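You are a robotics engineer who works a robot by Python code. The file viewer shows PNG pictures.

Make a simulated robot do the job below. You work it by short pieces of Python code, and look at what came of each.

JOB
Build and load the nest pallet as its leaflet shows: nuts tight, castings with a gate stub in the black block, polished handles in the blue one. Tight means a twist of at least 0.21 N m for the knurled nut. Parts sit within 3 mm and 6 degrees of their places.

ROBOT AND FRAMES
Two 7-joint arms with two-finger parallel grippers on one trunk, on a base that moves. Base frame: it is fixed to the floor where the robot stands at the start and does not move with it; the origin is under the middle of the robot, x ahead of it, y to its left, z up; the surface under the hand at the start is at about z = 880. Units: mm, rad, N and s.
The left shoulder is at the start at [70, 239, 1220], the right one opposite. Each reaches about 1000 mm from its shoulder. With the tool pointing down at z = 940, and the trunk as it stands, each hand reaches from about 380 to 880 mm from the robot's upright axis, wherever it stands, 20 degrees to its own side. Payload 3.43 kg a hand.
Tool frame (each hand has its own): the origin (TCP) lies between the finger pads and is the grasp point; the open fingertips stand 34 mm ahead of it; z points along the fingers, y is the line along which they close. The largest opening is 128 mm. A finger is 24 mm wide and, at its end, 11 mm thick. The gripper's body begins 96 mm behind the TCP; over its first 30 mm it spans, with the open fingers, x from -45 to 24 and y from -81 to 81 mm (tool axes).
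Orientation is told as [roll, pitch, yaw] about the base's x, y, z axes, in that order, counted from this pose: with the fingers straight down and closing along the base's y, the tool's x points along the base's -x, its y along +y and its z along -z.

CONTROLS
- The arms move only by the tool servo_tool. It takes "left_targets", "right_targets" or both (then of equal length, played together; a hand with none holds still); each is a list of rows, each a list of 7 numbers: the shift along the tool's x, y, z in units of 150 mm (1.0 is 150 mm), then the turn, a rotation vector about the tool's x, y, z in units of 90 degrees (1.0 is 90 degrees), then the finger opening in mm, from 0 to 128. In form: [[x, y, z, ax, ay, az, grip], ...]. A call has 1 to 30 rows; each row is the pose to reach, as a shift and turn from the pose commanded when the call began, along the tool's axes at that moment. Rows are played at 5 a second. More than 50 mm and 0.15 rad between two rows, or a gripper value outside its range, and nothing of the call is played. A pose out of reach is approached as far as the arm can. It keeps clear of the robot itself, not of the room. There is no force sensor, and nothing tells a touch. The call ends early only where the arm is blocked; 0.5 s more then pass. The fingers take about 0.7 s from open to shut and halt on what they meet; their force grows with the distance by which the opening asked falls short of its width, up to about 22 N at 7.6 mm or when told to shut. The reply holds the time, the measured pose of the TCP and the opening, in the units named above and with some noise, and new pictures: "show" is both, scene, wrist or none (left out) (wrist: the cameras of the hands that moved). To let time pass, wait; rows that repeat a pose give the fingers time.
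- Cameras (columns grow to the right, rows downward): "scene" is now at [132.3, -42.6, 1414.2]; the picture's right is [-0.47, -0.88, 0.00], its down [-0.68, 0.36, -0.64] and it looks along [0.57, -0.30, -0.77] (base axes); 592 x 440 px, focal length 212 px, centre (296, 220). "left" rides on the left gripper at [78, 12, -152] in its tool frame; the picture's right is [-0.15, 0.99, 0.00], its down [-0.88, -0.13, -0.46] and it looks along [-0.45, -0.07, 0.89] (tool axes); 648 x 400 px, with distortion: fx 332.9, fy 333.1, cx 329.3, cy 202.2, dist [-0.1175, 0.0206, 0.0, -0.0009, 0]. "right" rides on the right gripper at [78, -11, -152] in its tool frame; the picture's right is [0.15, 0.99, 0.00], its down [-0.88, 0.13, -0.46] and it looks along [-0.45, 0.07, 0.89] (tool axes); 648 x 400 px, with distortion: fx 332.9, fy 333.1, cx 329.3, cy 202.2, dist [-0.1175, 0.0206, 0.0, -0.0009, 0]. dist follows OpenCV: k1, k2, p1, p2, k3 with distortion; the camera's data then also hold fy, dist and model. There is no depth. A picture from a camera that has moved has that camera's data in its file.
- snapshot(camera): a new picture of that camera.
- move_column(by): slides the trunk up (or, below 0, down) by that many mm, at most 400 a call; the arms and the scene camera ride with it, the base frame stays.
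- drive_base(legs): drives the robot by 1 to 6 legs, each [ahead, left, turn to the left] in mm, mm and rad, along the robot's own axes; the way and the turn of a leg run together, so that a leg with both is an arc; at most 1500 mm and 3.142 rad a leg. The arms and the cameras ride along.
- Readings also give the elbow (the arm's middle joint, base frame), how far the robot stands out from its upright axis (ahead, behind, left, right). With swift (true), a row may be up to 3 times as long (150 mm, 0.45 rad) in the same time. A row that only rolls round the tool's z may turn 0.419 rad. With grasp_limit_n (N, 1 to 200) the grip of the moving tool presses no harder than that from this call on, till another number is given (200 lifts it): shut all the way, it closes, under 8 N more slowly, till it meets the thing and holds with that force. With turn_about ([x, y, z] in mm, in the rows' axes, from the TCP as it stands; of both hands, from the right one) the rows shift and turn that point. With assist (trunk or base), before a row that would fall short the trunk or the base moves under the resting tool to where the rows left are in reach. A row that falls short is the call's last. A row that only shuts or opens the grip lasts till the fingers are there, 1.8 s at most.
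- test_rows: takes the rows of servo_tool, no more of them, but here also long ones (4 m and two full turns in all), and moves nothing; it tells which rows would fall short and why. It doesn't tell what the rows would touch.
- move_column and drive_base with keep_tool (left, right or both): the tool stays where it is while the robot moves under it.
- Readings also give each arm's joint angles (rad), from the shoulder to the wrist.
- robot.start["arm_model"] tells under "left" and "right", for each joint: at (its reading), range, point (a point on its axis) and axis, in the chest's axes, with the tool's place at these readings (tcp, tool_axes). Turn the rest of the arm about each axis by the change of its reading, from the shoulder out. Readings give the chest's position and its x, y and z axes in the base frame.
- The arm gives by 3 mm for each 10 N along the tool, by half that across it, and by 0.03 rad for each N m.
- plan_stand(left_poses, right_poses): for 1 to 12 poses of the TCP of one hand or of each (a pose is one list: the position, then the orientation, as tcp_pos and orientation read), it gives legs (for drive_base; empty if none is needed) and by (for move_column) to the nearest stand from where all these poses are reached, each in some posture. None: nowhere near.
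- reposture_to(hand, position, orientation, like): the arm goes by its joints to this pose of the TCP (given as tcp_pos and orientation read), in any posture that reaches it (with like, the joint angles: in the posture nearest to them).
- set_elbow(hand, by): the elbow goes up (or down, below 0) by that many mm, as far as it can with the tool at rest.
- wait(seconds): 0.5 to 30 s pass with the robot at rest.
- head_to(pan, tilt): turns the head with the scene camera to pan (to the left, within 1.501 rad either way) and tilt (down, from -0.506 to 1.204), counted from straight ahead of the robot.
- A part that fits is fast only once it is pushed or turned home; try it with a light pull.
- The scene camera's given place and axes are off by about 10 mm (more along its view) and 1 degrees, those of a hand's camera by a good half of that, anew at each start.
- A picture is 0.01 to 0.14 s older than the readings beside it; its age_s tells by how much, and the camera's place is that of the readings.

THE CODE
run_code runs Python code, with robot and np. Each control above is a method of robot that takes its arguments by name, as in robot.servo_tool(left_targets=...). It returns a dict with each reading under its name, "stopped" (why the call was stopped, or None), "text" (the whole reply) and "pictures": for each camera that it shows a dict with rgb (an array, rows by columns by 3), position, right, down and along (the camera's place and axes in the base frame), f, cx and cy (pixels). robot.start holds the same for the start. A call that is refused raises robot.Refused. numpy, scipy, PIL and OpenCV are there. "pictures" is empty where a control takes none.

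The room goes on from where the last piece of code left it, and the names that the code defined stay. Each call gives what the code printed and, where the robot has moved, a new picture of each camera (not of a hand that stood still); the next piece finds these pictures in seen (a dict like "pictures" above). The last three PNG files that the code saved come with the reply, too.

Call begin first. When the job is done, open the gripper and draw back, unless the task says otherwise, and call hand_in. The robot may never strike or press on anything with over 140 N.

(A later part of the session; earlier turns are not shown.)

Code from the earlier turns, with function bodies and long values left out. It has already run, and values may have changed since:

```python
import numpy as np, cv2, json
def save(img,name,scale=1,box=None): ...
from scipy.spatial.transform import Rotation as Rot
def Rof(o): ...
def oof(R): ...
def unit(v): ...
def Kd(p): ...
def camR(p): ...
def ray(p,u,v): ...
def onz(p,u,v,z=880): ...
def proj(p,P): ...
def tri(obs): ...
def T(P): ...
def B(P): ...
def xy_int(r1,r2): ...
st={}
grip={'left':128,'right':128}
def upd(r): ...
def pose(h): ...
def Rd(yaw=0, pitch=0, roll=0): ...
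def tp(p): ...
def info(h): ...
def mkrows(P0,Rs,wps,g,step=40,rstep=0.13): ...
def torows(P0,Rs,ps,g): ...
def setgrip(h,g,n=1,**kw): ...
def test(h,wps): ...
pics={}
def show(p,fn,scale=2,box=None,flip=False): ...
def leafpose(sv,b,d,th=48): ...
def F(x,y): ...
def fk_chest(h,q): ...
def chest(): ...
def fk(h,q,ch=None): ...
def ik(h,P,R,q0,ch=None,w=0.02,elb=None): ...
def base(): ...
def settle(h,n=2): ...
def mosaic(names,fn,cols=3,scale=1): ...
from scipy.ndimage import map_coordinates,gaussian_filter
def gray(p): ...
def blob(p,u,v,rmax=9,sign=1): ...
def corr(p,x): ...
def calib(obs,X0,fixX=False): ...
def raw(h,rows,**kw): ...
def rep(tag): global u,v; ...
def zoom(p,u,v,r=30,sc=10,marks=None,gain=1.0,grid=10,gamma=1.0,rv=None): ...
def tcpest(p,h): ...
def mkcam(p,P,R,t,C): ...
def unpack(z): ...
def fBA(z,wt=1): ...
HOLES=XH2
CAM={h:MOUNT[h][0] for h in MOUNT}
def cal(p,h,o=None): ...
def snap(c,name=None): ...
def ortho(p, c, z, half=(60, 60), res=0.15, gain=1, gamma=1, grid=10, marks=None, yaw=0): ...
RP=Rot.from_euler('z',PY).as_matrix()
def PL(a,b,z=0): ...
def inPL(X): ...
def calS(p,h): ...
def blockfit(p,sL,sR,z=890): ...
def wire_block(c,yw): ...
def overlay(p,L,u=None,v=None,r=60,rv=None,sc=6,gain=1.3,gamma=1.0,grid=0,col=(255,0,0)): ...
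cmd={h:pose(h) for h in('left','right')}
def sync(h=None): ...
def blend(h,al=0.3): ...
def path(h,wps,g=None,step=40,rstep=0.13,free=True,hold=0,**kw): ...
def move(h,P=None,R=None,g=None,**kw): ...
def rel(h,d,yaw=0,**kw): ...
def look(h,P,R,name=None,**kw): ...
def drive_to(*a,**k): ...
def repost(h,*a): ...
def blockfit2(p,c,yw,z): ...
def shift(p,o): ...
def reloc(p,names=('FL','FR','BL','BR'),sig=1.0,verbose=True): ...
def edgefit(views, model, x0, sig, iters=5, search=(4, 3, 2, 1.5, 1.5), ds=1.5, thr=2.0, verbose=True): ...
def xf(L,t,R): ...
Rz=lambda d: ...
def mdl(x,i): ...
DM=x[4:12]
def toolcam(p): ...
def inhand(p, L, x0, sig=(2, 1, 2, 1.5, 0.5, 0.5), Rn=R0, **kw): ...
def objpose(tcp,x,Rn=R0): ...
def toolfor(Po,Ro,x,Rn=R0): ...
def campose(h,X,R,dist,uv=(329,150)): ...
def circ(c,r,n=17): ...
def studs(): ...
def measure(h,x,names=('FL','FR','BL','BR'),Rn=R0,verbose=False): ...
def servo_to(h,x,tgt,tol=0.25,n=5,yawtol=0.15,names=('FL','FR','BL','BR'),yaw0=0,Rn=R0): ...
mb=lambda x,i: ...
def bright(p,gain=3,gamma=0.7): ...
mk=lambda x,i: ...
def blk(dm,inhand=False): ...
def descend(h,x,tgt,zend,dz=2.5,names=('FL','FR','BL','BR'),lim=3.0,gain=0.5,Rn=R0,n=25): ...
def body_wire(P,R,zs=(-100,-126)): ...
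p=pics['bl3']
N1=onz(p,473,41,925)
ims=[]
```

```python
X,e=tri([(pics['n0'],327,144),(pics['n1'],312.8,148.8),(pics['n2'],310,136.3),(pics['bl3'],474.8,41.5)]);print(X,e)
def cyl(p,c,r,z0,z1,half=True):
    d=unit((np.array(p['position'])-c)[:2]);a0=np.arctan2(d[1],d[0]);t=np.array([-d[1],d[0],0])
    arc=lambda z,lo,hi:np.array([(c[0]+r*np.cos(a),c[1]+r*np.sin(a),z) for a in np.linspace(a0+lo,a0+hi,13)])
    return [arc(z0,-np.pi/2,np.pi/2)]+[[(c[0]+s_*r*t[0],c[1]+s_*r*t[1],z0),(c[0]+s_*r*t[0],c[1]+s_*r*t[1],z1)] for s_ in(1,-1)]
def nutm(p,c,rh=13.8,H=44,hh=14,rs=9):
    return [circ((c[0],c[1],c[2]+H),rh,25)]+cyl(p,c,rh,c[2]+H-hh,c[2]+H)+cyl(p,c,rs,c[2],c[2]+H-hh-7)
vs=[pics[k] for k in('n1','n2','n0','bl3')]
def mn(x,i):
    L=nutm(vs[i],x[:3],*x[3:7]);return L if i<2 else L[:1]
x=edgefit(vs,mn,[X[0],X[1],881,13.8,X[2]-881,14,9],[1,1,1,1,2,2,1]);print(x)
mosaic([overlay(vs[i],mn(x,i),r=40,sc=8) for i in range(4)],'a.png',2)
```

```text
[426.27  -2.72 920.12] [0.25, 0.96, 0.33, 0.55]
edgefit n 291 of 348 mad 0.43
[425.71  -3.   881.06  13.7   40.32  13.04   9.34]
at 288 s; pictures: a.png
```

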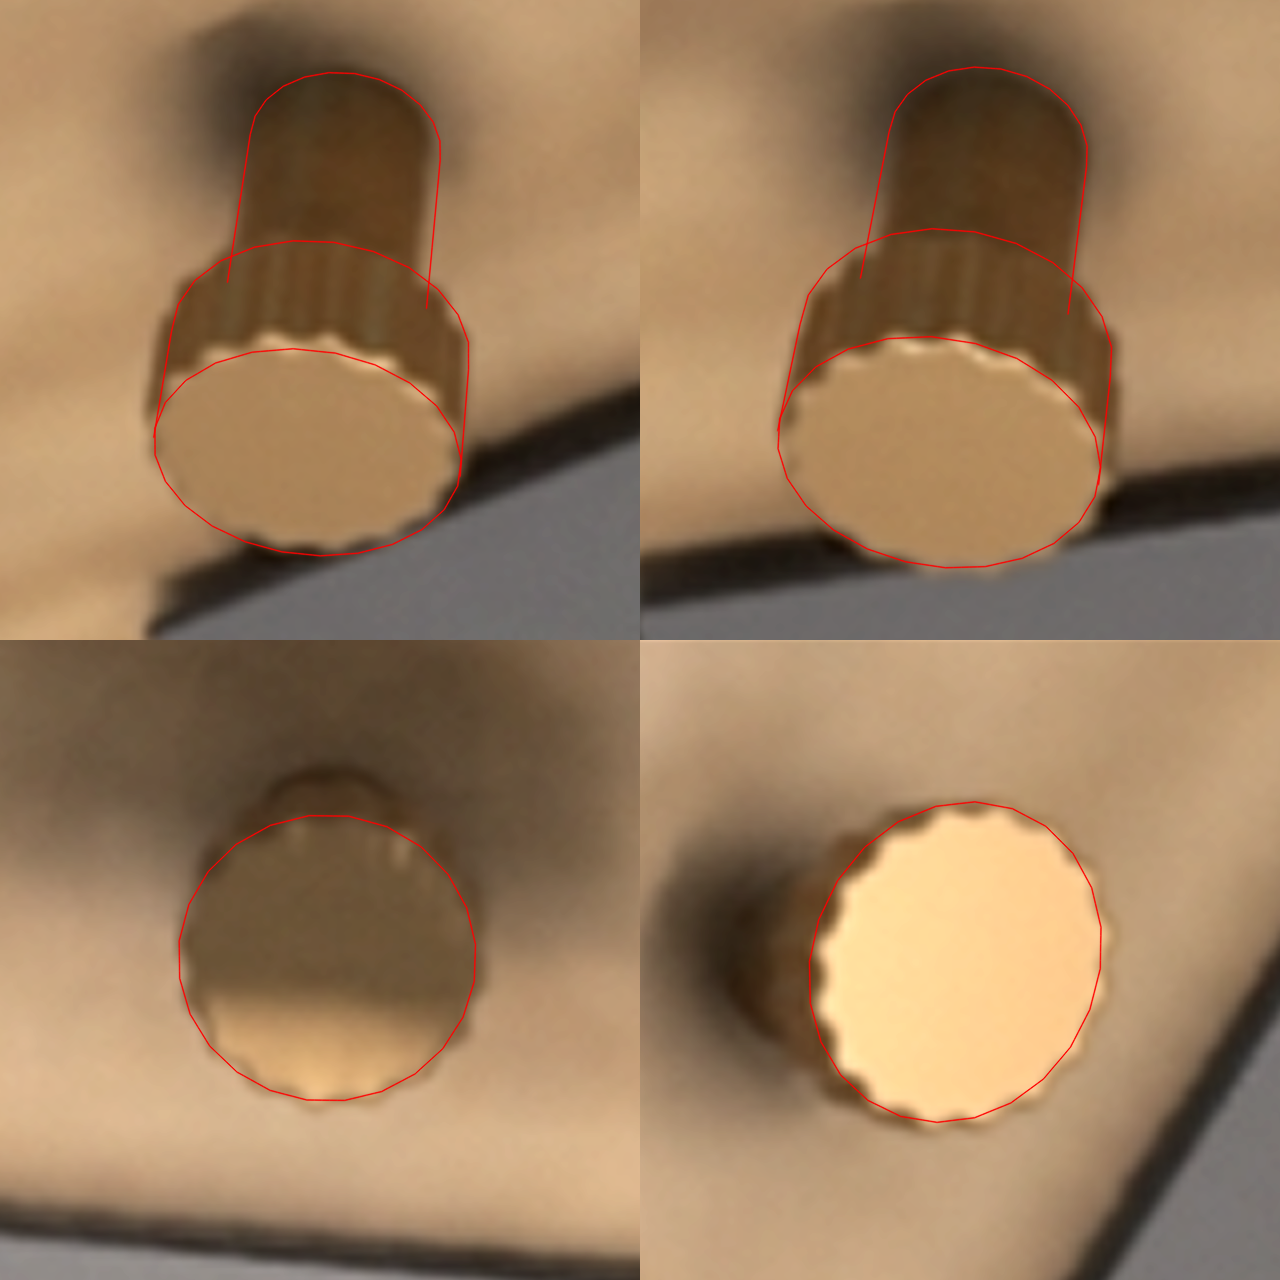

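```python
def nuttop(p,c,r=13.8,sig=(2,2,.01),**kw):
    # fit top circle (far 3/4 only, silhouette) and shank foot
    def m(x,i):
        d=unit((np.array(p['position'])-x[:3])[:2]);a0=np.arctan2(d[1],d[0])
        return [np.array([(x[0]+r*np.cos(a),x[1]+r*np.sin(a),x[2]) for a in np.linspace(0,2*np.pi,33)+a0])]
    x=edgefit([p],m,c,sig,**kw);return x,m(x,0)
sync('right')
path('right',[((420,5,1000),Rd(0,-10)),((426,-3,970),Rd(0))],g=50,hold=2);info('right')
p=snap('right');x,Lw=nuttop(p,[426,-3,921]);d=x-p['tcp'][0];print(x,d)
im1=overlay(p,Lw,r=45,sc=7)
rel('right',(d[0],d[1],945.3-p['tcp'][0][2]),step=8,hold=2)
p=snap('right');x,Lw=nuttop(p,x);d=x-p['tcp'][0];print(x,d);info('right')
mosaic([im1,overlay(p,Lw,r=45,sc=7)],'a.png',2)
```

```text
right P [425.22  -3.84 969.5 ] rpy [ 0.17  0.06 -0.29] gap 49.5 q [ 1.61  0.89 -1.79  2.21  1.47 -1.4   1.35] elb [ 317. -320. 1269.] t 290.1 
edgefit n 29 of 32 mad 0.35
[425.24  -4.31 921.  ] [ -0.19  -0.44 -48.5 ]
edgefit n 30 of 32 mad 0.45
[426.16  -3.53 921.  ] [  0.03   0.58 -23.7 ]
right P [426.45  -4.4  945.2 ] rpy [ 0.17  0.06 -0.29] gap 49.5 q [ 1.56  0.88 -1.81  2.2   1.42 -1.37  1.35] elb [ 316. -318. 1255.] t 291.3
at 291 s; pictures: scene, right, a.png
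```

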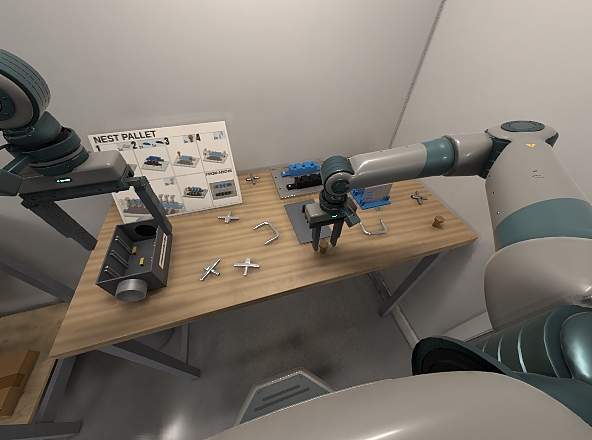

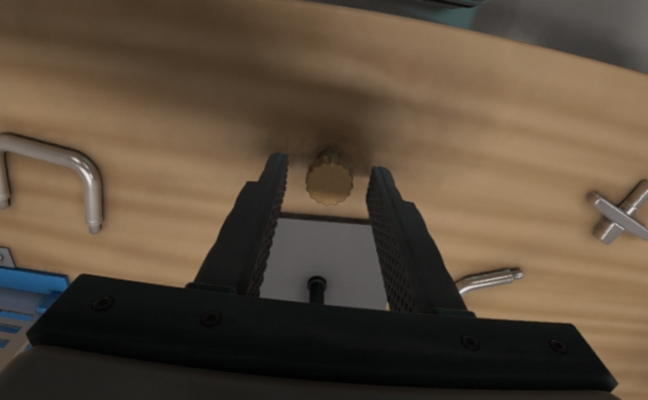

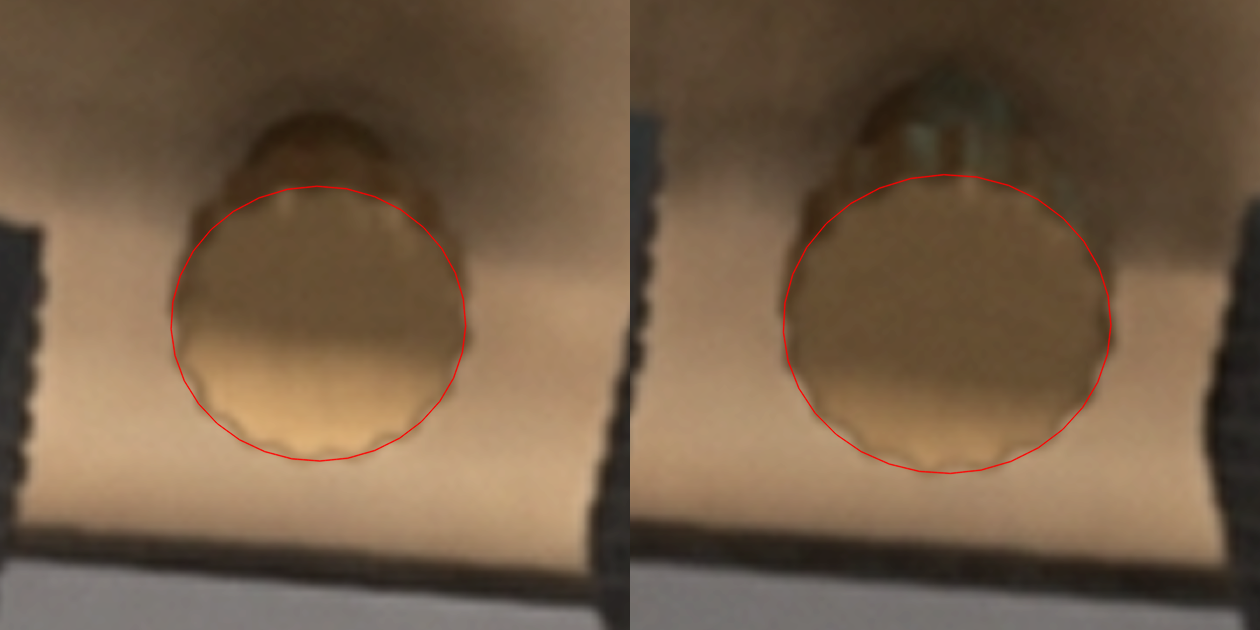

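```python
rel('right',(0,0.4,0),hold=1)
print(setgrip('right',32,2),setgrip('right',0,3))
rel('right',(0,0,25),step=12);move('right',(480,20,1050),Rd(0));info('right')
move('right',(540,50,1050),Rd(0))
drive_to(140,190);info('right')
p=reloc(look('right',PL(47,88,110),Rd(0),'n3'));info('right')
c=toolcam(p);xn,Lw=nuttop(c,[0,0,24],sig=(2,2,.01));print(xn)
im1=overlay(c,Lw,r=45,sc=7)
Rl=Rd(-30,-50);Pl=campose('left',PL(47,88,35),Rl,350,(329,150));print(Pl,ik('left',Pl,Rl,st['left_joint angles']))
path('left',[((630,260,1120),Rd(-30,-30))]);pl=look('left',Pl,Rl,'obs3');info('left');pl=reloc(pl,('FL','BL'))
P,R=p['tcp'];Ln=nutm(pl,P+R@xn-[0,0,40],13.8,40,13,9)
mosaic([im1,overlay(pl,Ln+studs()[:1],r=45,sc=7)],'a.png',2)
```

```text
31.8 27.3
right P [ 481.77   19.34 1051.4 ] rpy [ 0.11  0.29 -0.23] gap 27.3 q [ 1.76  0.79 -1.74  2.04  1.67 -1.47  1.25] elb [ 341. -287. 1319.] t 296.0 
base (array([138.77, 192.15]), 0.012999999999999956) None
right P [ 736.98   14.21 1049.6 ] rpy [-0.11  0.23  0.17] gap 27.3 q [ 1.73  0.66 -1.73  1.83  1.68 -1.49  1.16] elb [ 567. -281. 1313.] t 299.6 
reloc ['FL', 'BL'] [-0.51 -0.72  0.39] res [-0.06 -0.05  0.06  0.05]
right P [ 849.66   22.31 1004.7 ] rpy [-0.11  0.06  0.17] gap 27.3 q [ 1.65  0.49 -1.75  1.37  1.67 -1.45  0.88] elb [ 609. -216. 1282.] t 301.1 
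edgefit n 28 of 32 mad 0.38
[-0.34  0.19 24.  ]
[ 705.26  105.73 1032.21] (array([ 1.42,  0.28, -1.63,  2.17,  0.53, -1.41,  1.43]), np.float64(0.0), array([ 620.,  527., 1190.]))
left P [ 706.    103.58 1032.4 ] rpy [ -0.11 -50.02 -29.74] gap 128.1 q [ 1.37  0.28 -1.59  2.18  0.51 -1.45  1.4 ] elb [ 616.  526. 1178.] t 304.8 
reloc ['FL', 'BL'] [-0.63 -0.29 -0.46] res [ 0.01 -0.04 -0.03  0.04]
at 305 s; pictures: scene, right, left, a.png
```

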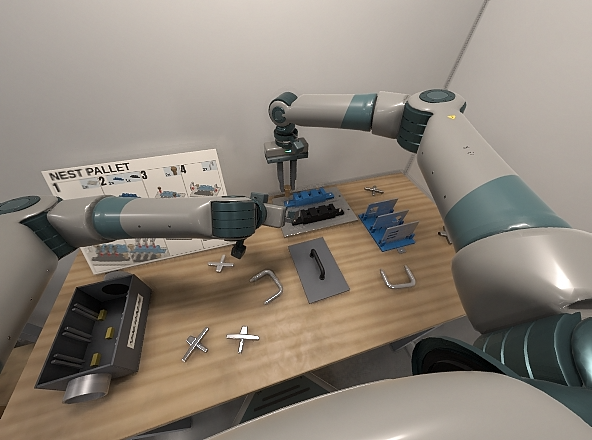

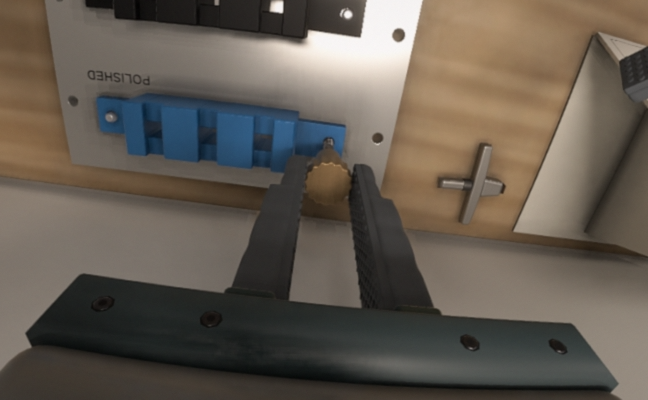

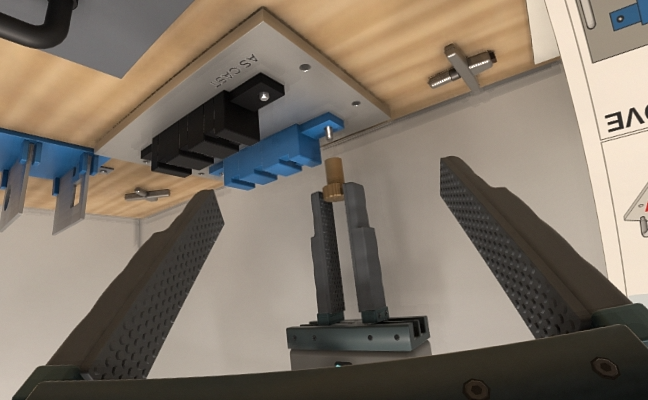

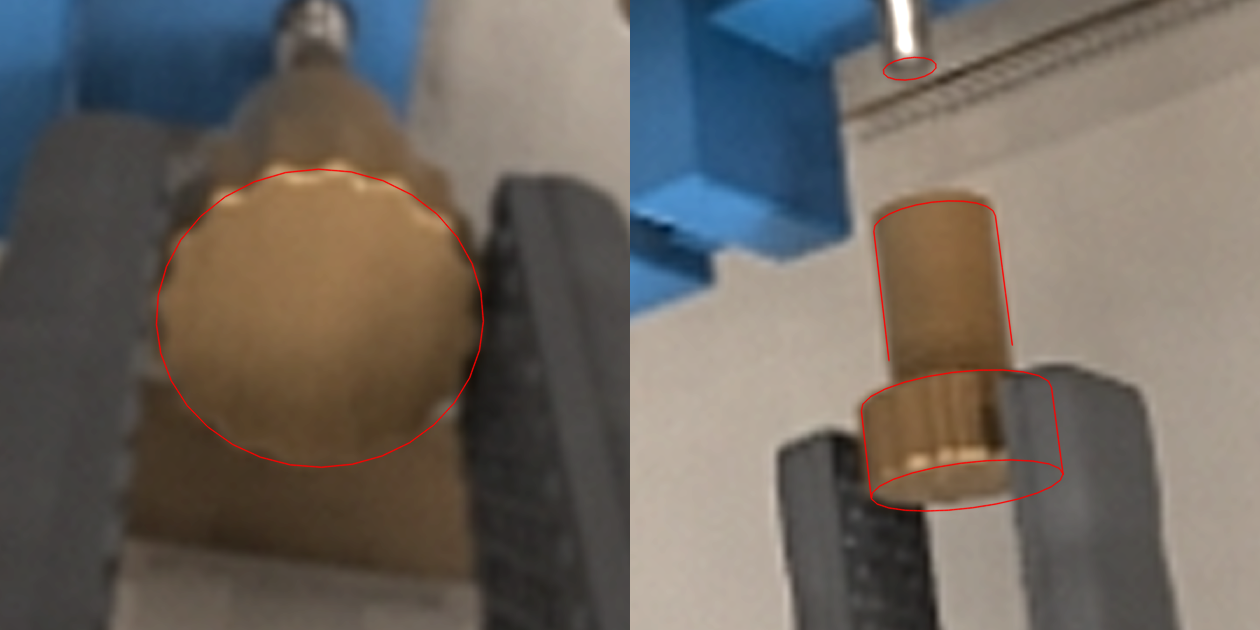

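```python
xn=np.array([-0.85,0.25,65.2,0,0,0])
P,R=toolfor(PL(47,88,28),RP,xn);move('right',P,R,step=10,hold=2)
p=servo_to('right',xn,(47.1,87.9,26),names=('FL','BL'),n=4,tol=.3,yawtol=5)
p=descend('right',xn,(47.1,87.9),15,dz=1.5,names=('FL','BL'),lim=1.8)
pl=reloc(snap('left'),('FL','BL'));Po,Ro=objpose(p['tcp'],xn)
mosaic([zoom(p,328,170,45,7,gain=1.4,grid=0),overlay(pl,nutm(pl,Po,13.8,40,13,9)+studs()[:1],r=45,sc=7)],'a.png',2)
```

```text
at [47.58 86.81 29.85] [-0.11  0.17 -0.19]
 at [46.19 87.96 26.35] [-0.11  0.17 -0.19]
 at [46.   88.89 25.45] [-0.11  0.17 -0.19]
 at [46.96 87.81 25.09] [ 0.    0.17 -0.19]
[47.65 88.2  24.96] [-0.11  0.17 -0.19] lag [ 0.51 -0.31 -1.22]
[47.12 87.66 23.81] [ 0.    0.17 -0.19] lag [ 0.76  0.22 -1.57]
[47.12 87.97 21.99] [ 0.06 -0.   -0.08] lag [ 0.95  0.1  -1.25]
[47.05 87.83 20.54] [ 0.    0.23 -0.13] lag [ 0.75  0.13 -1.3 ]
[47.43 87.86 18.67] [ 0.    0.23 -0.13] lag [ 0.39  0.14 -0.93]
[47.46 88.36 15.67] [ 0.11  0.23 -0.14] lag [ 0.2  -0.21  0.58]
[47.43 88.35 15.68] [ 0.11  0.11 -0.13] lag [ 0.18 -0.43 -0.94]
[47.48 88.36 15.66] [ 0.11  0.11 -0.13] lag [-0.03 -0.67 -2.42]
reloc ['FL', 'BL'] [-0.24 -0.25 -0.39] res [ 0.04 -0.04 -0.06  0.04]
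at 312 s; pictures: scene, right, a.png
```

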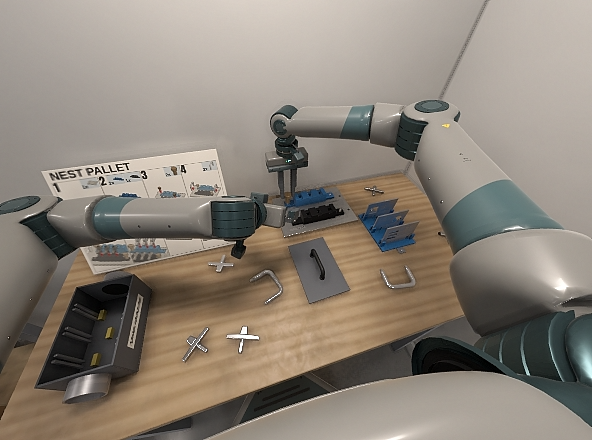

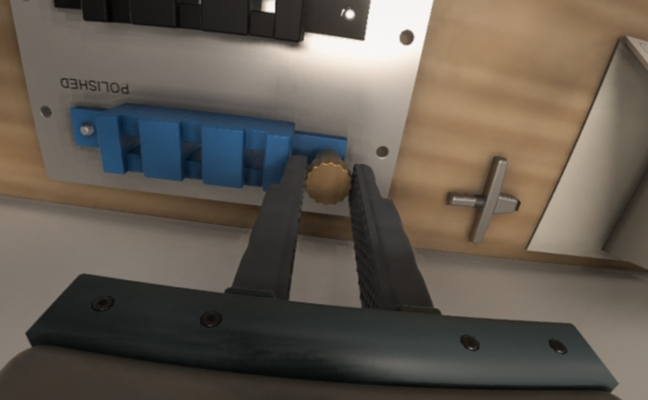

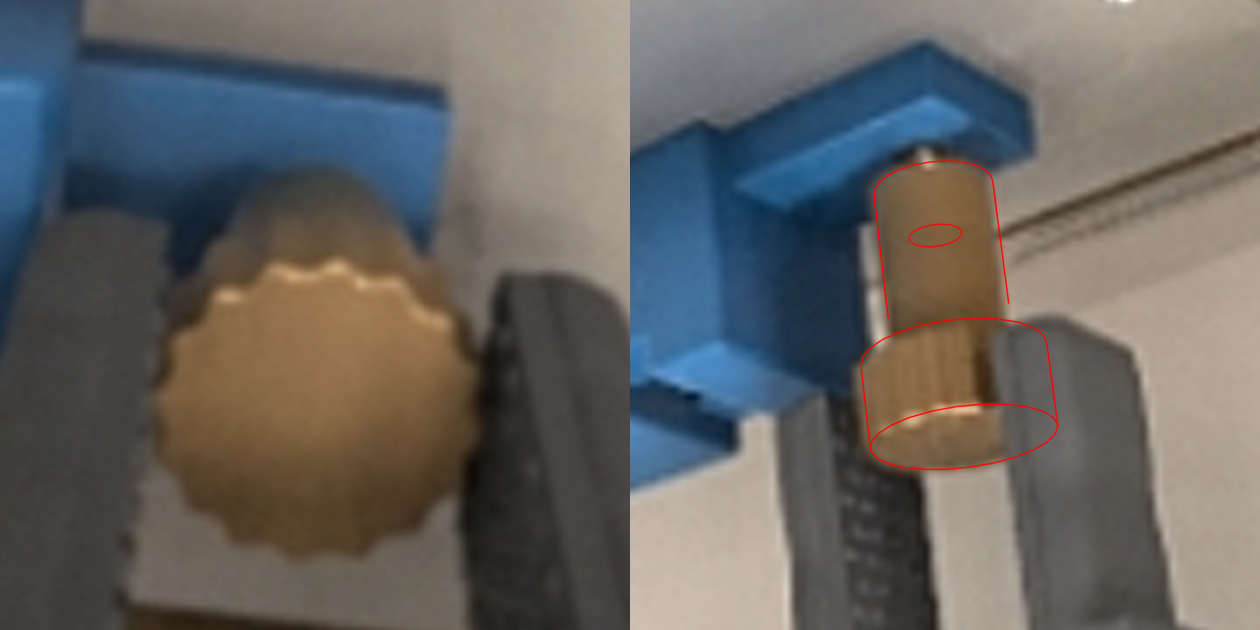

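```python
rel('right',(0,0,0.8),hold=1,free=False)
Pc,Rc=cmd['right'];ax=Pc+Rc@xn[:3]
wps=[]
for yw in np.linspace(-10,-75,8):
    R=Rz(yw)@Rc;wps.append((ax-R@xn[:3]+[0,0,yw/360*1.25],R))
path('right',wps,free=False,hold=1,rstep=0.14);info('right')
o,rv,p=measure('right',xn,('FL','BL','BR','FR'),verbose=True);print(o,rv,cmd['right'][0]-p['tcp'][0])
pa=reloc(snap('left'),('FL','BL'))
rel('right',(0,0,1.0),hold=1,free=False)
setgrip('right',38,3)
pl=reloc(snap('left'),('FL','BL'));p=snap('right')
mosaic([zoom(p,328,170,45,7,gain=1.4,grid=0)]+[overlay(q,nutm(q,PL(47.1,87.9,15.5),13.8,40,13,9),r=45,sc=7) for q in(pa,pl)],'a.png',3)
```

```text
right P [849.99  21.58 973.6 ] rpy [  0.29   0.   -74.37] gap 27.3 q [ 1.58  0.5  -1.71  1.38  1.6  -1.43  2.19] elb [ 607. -218. 1257.] t 316.8 
reloc ['BL'] [-0.4  -0.34  0.  ] res [-0.01  0.  ]
[47.65 87.63 15.47] [  0.24  -0.19 -74.73] [ 0.24 -0.06 -1.69]
reloc ['FL', 'BL'] [-0.21 -0.23 -0.48] res [ 0.02  0.   -0.03 -0.01]
reloc ['FL', 'BL'] [-0.51  0.42 -0.69] res [-0.01 -0.02  0.01  0.01]
at 318 s; pictures: scene, right, a.png
```

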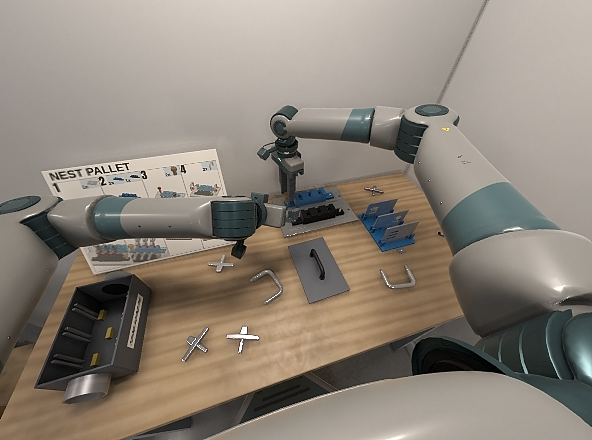

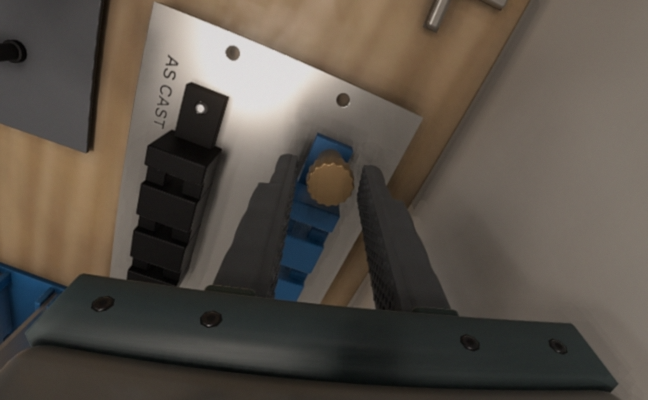

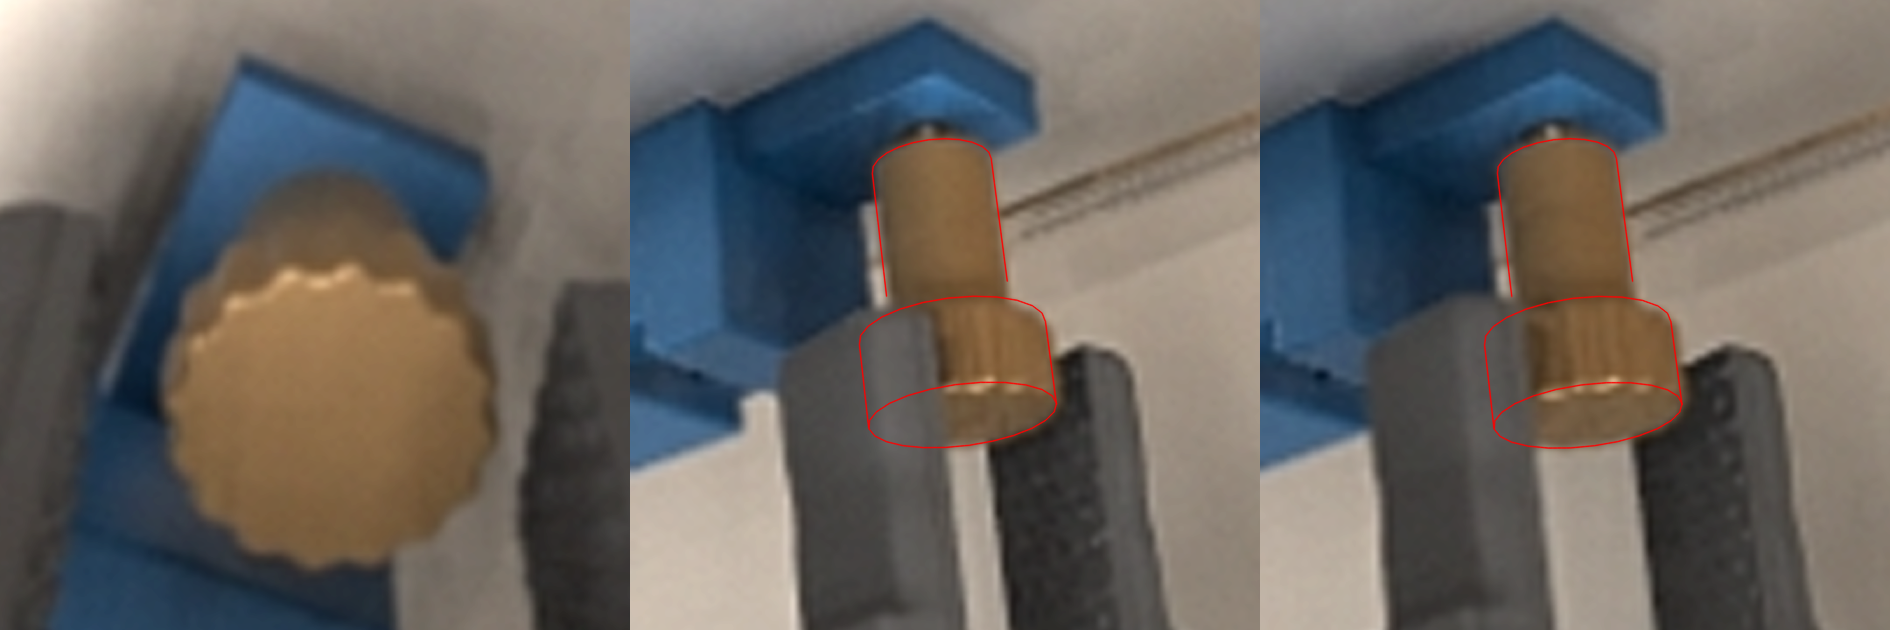

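```python
def knurl(p,c):
    # phase (deg, table frame, mod 22.5) of the teeth on the nut's top with centre c
    t=np.linspace(0,2*np.pi,256,endpoint=False);g=p['rgb'].astype(float);best=0
    rr=np.arange(12.0,15.0,0.1)
    P=np.stack([c[0]+rr[None]*np.cos(t)[:,None],c[1]+rr[None]*np.sin(t)[:,None],np.full((256,len(rr)),c[2])],-1).reshape(-1,3)
    uv=proj(p,P);I=map_coordinates(gaussian_filter(g[...,0],.5),[uv[:,1],uv[:,0]],order=3).reshape(256,-1)
    gr=np.abs(np.gradient(I,axis=1))**2;re=(gr*rr).sum(1)/(gr.sum(1)+1e-6);w=np.minimum(gr.sum(1),np.median(gr.sum(1)))
    re=re-gaussian_filter(re,8,mode='wrap');z=(w*re*np.exp(16j*t)).sum()/w.sum()
    return round(np.degrees(np.angle(z))/16%22.5,1),round(abs(z),2)
def nutz(pl,ab,z0):
    m=lambda x,i:cyl(pl,PL(ab[0]+x[1],ab[1]+x[2],x[0]),8.8,PL(0,0,x[0])[2],PL(0,0,x[0]+18)[2])
    return edgefit([pl],m,[z0,0,0],[2,.3,.3],ds=0.7,verbose=False,search=(2.5,2,1.5))[0]
def roll(h,deg,step=0.38,hold=1,**kw):
    n=max(1,int(np.ceil(abs(np.radians(deg))/step)));rows=[]
    while n>0:
        k=min(n,7);d=deg*k/n
        rows=[[0,0,0,0,0,-d/90*(i+1)/k,float(grip[h])] for i in range(k)]
        r=raw(h,rows+rows[-1:]*(hold if k==n else 0),**kw);P,R=cmd[h];cmd[h]=(P,R@Rz(-d));deg-=d;n-=k
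        if r['stopped']: print('STOPPED',r['stopped']);sync(h);return False
    return True
def yawof(h): return np.degrees(oof(cmd[h][1])[2])
def centre(ab,ztop,dz=24.5,n=3):
    for i in range(n):
        p=snap('right');c0=PL(ab[0],ab[1],ztop)
        q=reloc(p,verbose=False)
        x,_=nuttop(q,c0,verbose=False,ds=1.0);d=x-q['tcp'][0];d[2]+=max(dz,73.5-ztop)
        if np.hypot(d[0],d[1])<0.45 and abs(d[2])<0.8: break
        if i<n-1: rel('right',d*0.85,hold=1,free=False)
    return d,q,x
def stroke(ab,zb,y0=75,y1=-75,press=1.0,holes=('FL','BL')):
    Pc,Rc=cmd['right'];roll('right',y0-yawof('right'))
    P,R=pose('right');cmd['right']=(cmd['right'][0],cmd['right'][1]@Rot.from_rotvec(0.3*Rot.from_matrix(cmd['right'][1].T@R).as_rotvec()).as_matrix())
    move('right',None,Rd(y0),free=False)
    d,q,x=centre(ab,zb+40)
    gp=setgrip('right',0,3)
    if press: rel('right',(0,0,-press),free=False)
    pa=snap('right');ka=knurl(toolcam(pa),nuttop(toolcam(pa),[0,0,24.5],verbose=False)[0])
    roll('right',y1-y0);P,R=pose('right');lag=y1-np.degrees(oof(R)[2])
    pb=snap('right');kb=knurl(toolcam(pb),nuttop(toolcam(pb),[0,0,24.5],verbose=False)[0])
    setgrip('right',38,2)
    pl=reloc(snap('left'),holes,verbose=False);z=nutz(pl,ab,zb-0.4)
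    print('d',d,'gap',gp,'knurl',ka,kb,'lag',round(lag,2),'z',round(z,2),'t',st['time_s'])
    return z,pa,pb,pl
AB=(47.1,87.9);zb=15.4
for i in range(4):
    zb,pa,pb,pl=stroke(AB,zb)
mosaic([zoom(q,328,175,45,7,gain=1.4,grid=0) for q in(pa,pb)]+[overlay(pl,nutm(pl,PL(*AB,zb),13.8,40,13,9),r=45,sc=7)],'a.png',3)
```

```text
d [-0.16 -0.13  0.03] gap 27.7 knurl (np.float64(12.9), np.float64(0.12)) (np.float64(14.1), np.float64(0.16)) lag 0.11 z 14.48 t 326.5
d [-0.4  -1.33  1.99] gap 27.4 knurl (np.float64(5.6), np.float64(0.14)) (np.float64(6.1), np.float64(0.18)) lag -0.11 z 13.93 t 334.3
d [ 0.35 -0.22  0.05] gap 27.4 knurl (np.float64(22.4), np.float64(0.12)) (np.float64(21.2), np.float64(0.17)) lag 0.06 z 13.53 t 341.6
d [-0.3  -0.28  0.4 ] gap 27.5 knurl (np.float64(13.2), np.float64(0.14)) (np.float64(13.5), np.float64(0.17)) lag 0.17 z 13.19 t 348.7
at 349 s; pictures: scene, right, a.png
```

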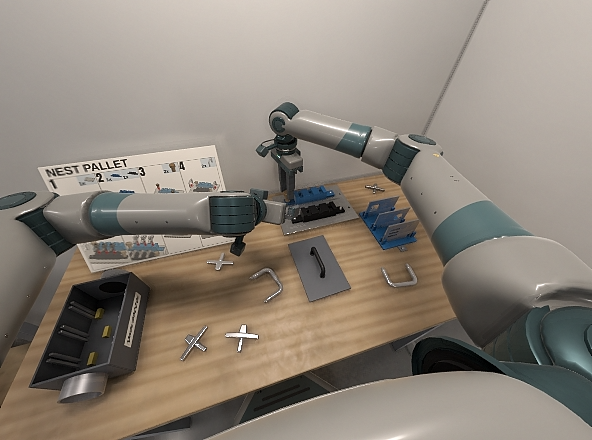

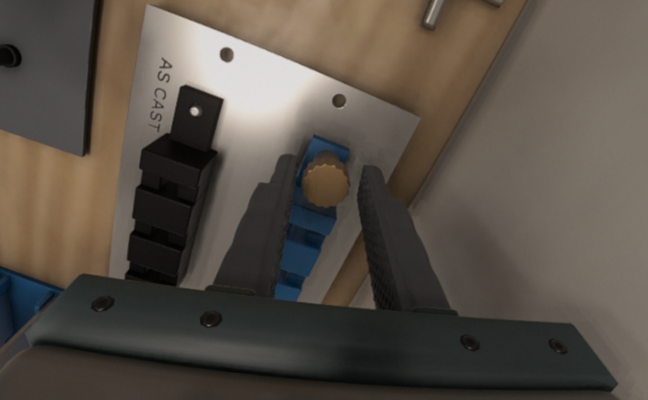

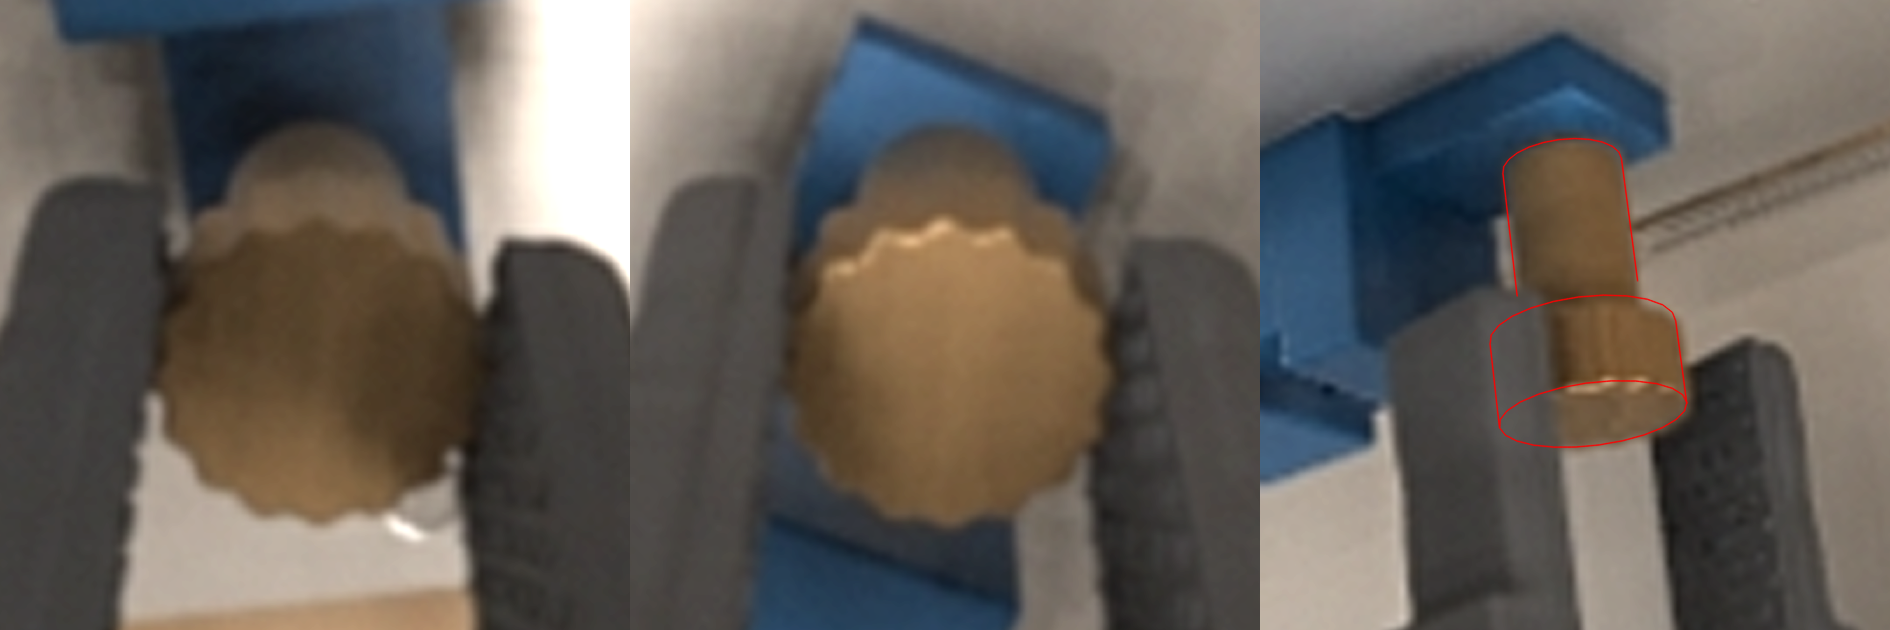

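```python
def kph(p): c=toolcam(p);return knurl(c,nuttop(c,[0,0,24.5],verbose=False)[0])[0]
def wrap(a,m=22.5): return (a+m/2)%m-m/2
info('right')
for i in range(6):
    zb,pa,pb,pl=stroke(AB,zb)
    if abs(wrap(kph(pa)-kph(pb)))>3: break
info('right')
mosaic([zoom(q,328,175,45,7,gain=1.4,grid=0) for q in(pa,pb)]+[overlay(pl,nutm(pl,PL(*AB,zb),13.8,40,13,9),r=45,sc=7)],'a.png',3)
```

```text
right P [850.09  21.84 969.4 ] rpy [ -0.17   0.06 -75.23] gap 38.3 q [ 1.4   0.48 -1.37  1.37  1.39 -1.66  2.18] elb [ 604. -215. 1188.] t 348.7 
d [ 0.33  0.22 -1.02] gap 27.4 knurl (np.float64(6.0), np.float64(0.16)) (np.float64(6.3), np.float64(0.18)) lag 0.06 z 12.46 t 356.6
d [0.15 0.17 0.26] gap 27.5 knurl (np.float64(22.0), np.float64(0.12)) (np.float64(21.2), np.float64(0.16)) lag 0.0 z 12.03 t 363.2
d [ 0.04 -0.33  0.13] gap 27.5 knurl (np.float64(14.2), np.float64(0.14)) (np.float64(14.5), np.float64(0.18)) lag 0.34 z 11.38 t 369.9
d [-0.2   0.26  0.35] gap 27.4 knurl (np.float64(6.4), np.float64(0.14)) (np.float64(6.5), np.float64(0.16)) lag 0.11 z 10.87 t 376.5
d [ 0.7  -0.74 -0.24] gap 27.2 knurl (np.float64(21.9), np.float64(0.16)) (np.float64(21.7), np.float64(0.17)) lag -0.17 z 10.46 t 384.9
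d [-0.05 -0.38  0.39] gap 27.5 knurl (np.float64(14.4), np.float64(0.13)) (np.float64(8.2), np.float64(0.04)) lag -0.46 z 10.43 t 392.3
right P [847.1   22.93 965.5 ] rpy [ -0.06   0.29 -75.4 ] gap 38.2 q [ 1.4   0.49 -1.36  1.38  1.39 -1.67  2.19] elb [ 603. -213. 1177.] t 392.3
at 392 s; pictures: scene, right, a.png
```

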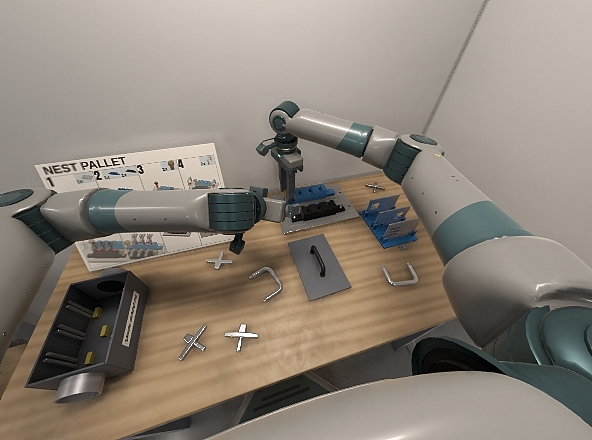

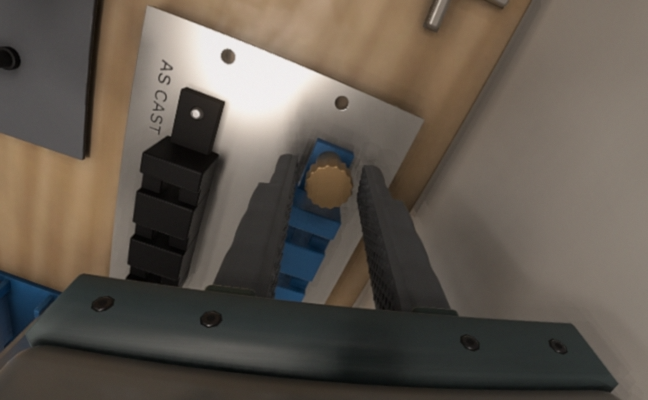

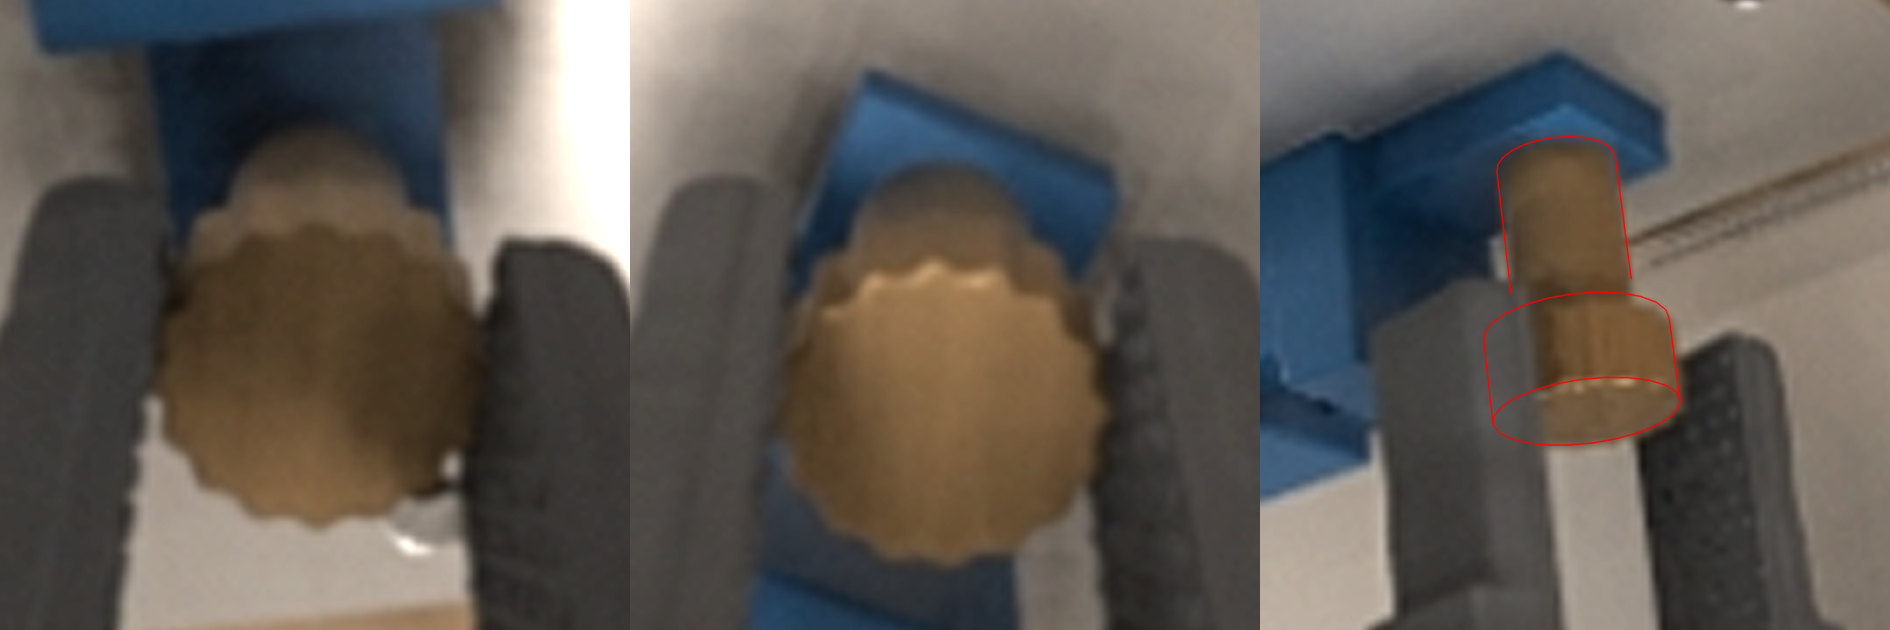

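```python
def wph(ab,zt):
    q=reloc(snap('right'),verbose=False);x,_=nuttop(q,PL(ab[0],ab[1],zt),verbose=False,ds=1.0);return knurl(q,x),inPL(x),q
def imrot(pa,pb,pts):
    # yaw change of the tool between two pictures, from the plate's holes
    out=[]
    for q in(pa,pb):
        X=[]
        for n in pts:
            u,v=proj(q,HOLES[n])[0];dist=np.linalg.norm(HOLES[n]-q['position']);u,v,_=blob(q,u,v,rmax=4.6*333/dist+2.5)
            X.append(q['tcp'][1].T@(onz(q,u,v,HOLES[n][2])-q['tcp'][0]))
        d=X[0]-X[1];out.append(np.arctan2(d[1],d[0]))
    return np.degrees(out[1]-out[0])
def torquetest(ab,zb,y0=25,pts=('FL','BR'),steps=(4,4,4,4,4,4)):
    roll('right',y0-yawof('right'));move('right',None,Rd(y0),free=False)
    d,q,x=centre(ab,zb+40,n=4);print('centred',d,wph(ab,zb+40)[:2],st['right_orientation'][2])
    print(setgrip('right',0,3),st['right_orientation'][2])
    for s_ in steps:
        roll('right',-s_,hold=2);k,x,q=wph(ab,zb+40);print('cmd',round(yawof('right'),2),'lag',round(np.degrees(oof(pose('right')[1])[2])-yawof('right'),2),'knurl',k,x,st['right_finger_gap'],st['right_joint angles'][6])
    ya=st['right_orientation'][2];setgrip('right',38,4);k,x,q2=wph(ab,zb+40)
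    print('release: yaw change rad',round(st['right_orientation'][2]-ya,4),'by picture deg',imrot(q,q2,pts),k,x,st['right_joint angles'][6])
    return q,q2
q,q2=torquetest(AB,10.2)
```

```text
centred [-0.24 -0.26 -0.51] ((np.float64(3.6), np.float64(0.19)), array([47.21, 88.05, 50.2 ])) 0.021
27.4 0.021
cmd 21.0 lag 0.31 knurl (np.float64(3.1), np.float64(0.2)) [47.71 87.82 50.2 ] 27.6 0.511
cmd 17.0 lag 0.36 knurl (np.float64(3.0), np.float64(0.15)) [47.4  88.28 50.2 ] 27.6 0.581
cmd 13.0 lag 0.64 knurl (np.float64(2.8), np.float64(0.16)) [47.32 88.18 50.2 ] 27.5 0.644
cmd 9.0 lag 0.63 knurl (np.float64(2.9), np.float64(0.18)) [47.27 88.27 50.2 ] 27.7 0.71
cmd 5.0 lag 0.39 knurl (np.float64(2.3), np.float64(0.19)) [47.05 88.06 50.2 ] 27.6 0.785
cmd 1.0 lag 0.32 knurl (np.float64(1.5), np.float64(0.19)) [47.26 87.94 50.2 ] 27.4 0.857
release: yaw change rad -0.009 by picture deg -0.5949632602899616 (np.float64(2.3), np.float64(0.18)) [47.33 88.11 50.2 ] 0.864
at 402 s; pictures: scene, right
```

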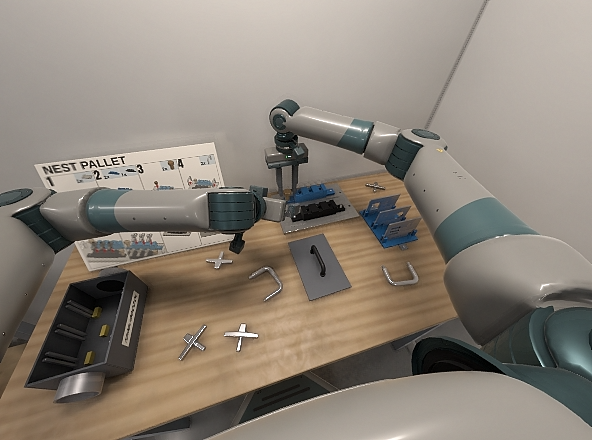

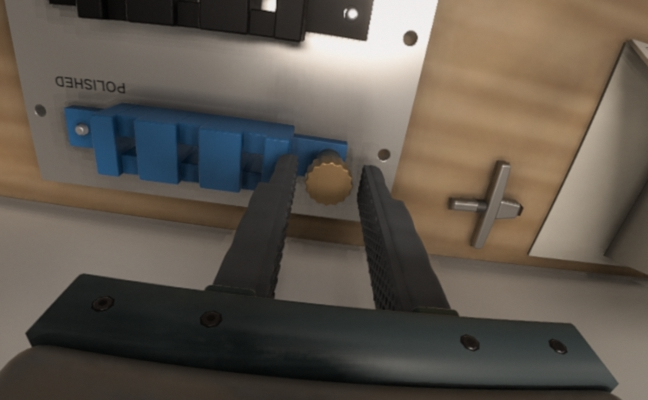

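```python
rel('right',(0,0,30),step=10,free=False);sync('right');move('right',(800,-150,1080),Rd(0),g=70)
Rl=Rd(-60,-62);Pl=campose('left',PL(47,88,10),Rl,215,(329,120));print(Pl,Pl+Rl@CAM['left'],ik('left',Pl,Rl,st['left_joint angles']))
for pt in([0,64,34],[0,-64,34],[0,81,-96],[-45,81,-126],[110,12,-150],[0,0,-236]): print(Pl+Rl@pt)
```

```text
[819.54  59.28 964.76] [749.64 203.36 959.24] (array([ 1.44,  0.33, -1.83,  1.66,  0.51, -0.35,  1.02]), np.float64(0.0), array([ 616.,  547., 1175.]))
[889.97  65.29 948.8 ]
[779.12   1.29 948.8 ]
[ 847.3   173.19 1009.83]
[ 844.62  177.83 1063.65]
[737.89 224.71 938.06]
[ 715.35  239.74 1075.55]
at 405 s; pictures: scene, right
```

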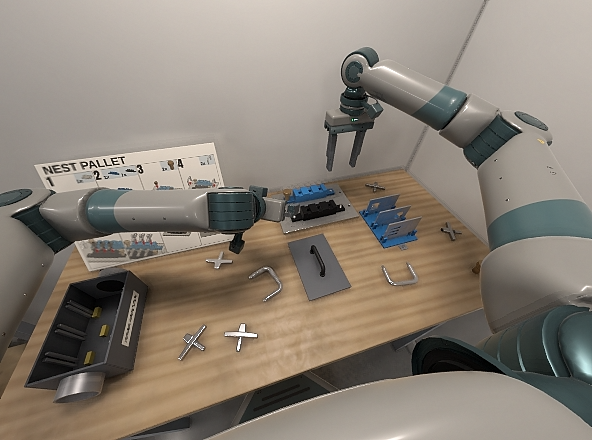

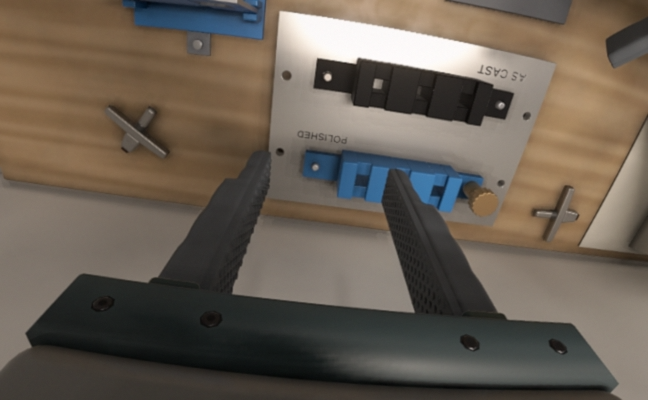

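```python
def outline(P,R,g=128):
    return np.array([P+R@pt for pt in([0,g/2+11,34],[0,-g/2-11,34],[0,81,-96],[0,-81,-96],[-45,0,-126],[112,30,-150],[112,-30,-150],[90,0,-135],[0,0,-236])])
Rl=Rd(-22,-58);Pl=campose('left',PL(47,88,10),Rl,235,(329,110));print(Pl,Pl+Rl@CAM['left'],ik('left',Pl,Rl,st['left_joint angles']));print(outline(Pl,Rl))
pl=reloc(look('left',Pl,Rl,'obs4',step=25),('FL','BL'));info('left')
u,v=proj(pl,PL(47,80,15))[0]
mosaic([zoom(pl,u,v,45,8,gain=1.4,grid=0)[::-1,::-1],overlay(pl,nutm(pl,PL(*AB,9.3),13.8,40,13,9)+xf(blk(DM),PL(47,0,0),RP),u,v,r=45,sc=8)[::-1,::-1]],'a.png',2)
```

```text
[790.6   37.41 980.79] [646.81 107.91 986.43] (array([ 1.3 ,  0.1 , -1.64,  1.81,  0.29, -1.35,  1.46]), np.float64(0.0), array([ 621.,  450., 1124.]))
[[ 845.43   96.15  962.77]
 [ 789.24  -42.93  962.77]
 [ 745.46  143.01 1031.66]
 [ 684.77   -7.19 1031.66]
 [ 713.63   68.51 1085.72]
 [ 628.86  135.12  965.3 ]
 [ 606.38   79.49  965.3 ]
 [ 640.23   98.17  976.  ]
 [ 605.03  112.39 1105.85]]
reloc ['BL'] [-0.29 -0.28 -0.47] res [-0.01 -0.01]
left P [790.32  36.75 979.8 ] rpy [  0.11 -58.1  -22.17] gap 128.1 q [ 1.29  0.11 -1.62  1.84  0.28 -1.37  1.45] elb [ 620.  452. 1118.] t 406.7
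at 407 s; pictures: scene, left, a.png
```

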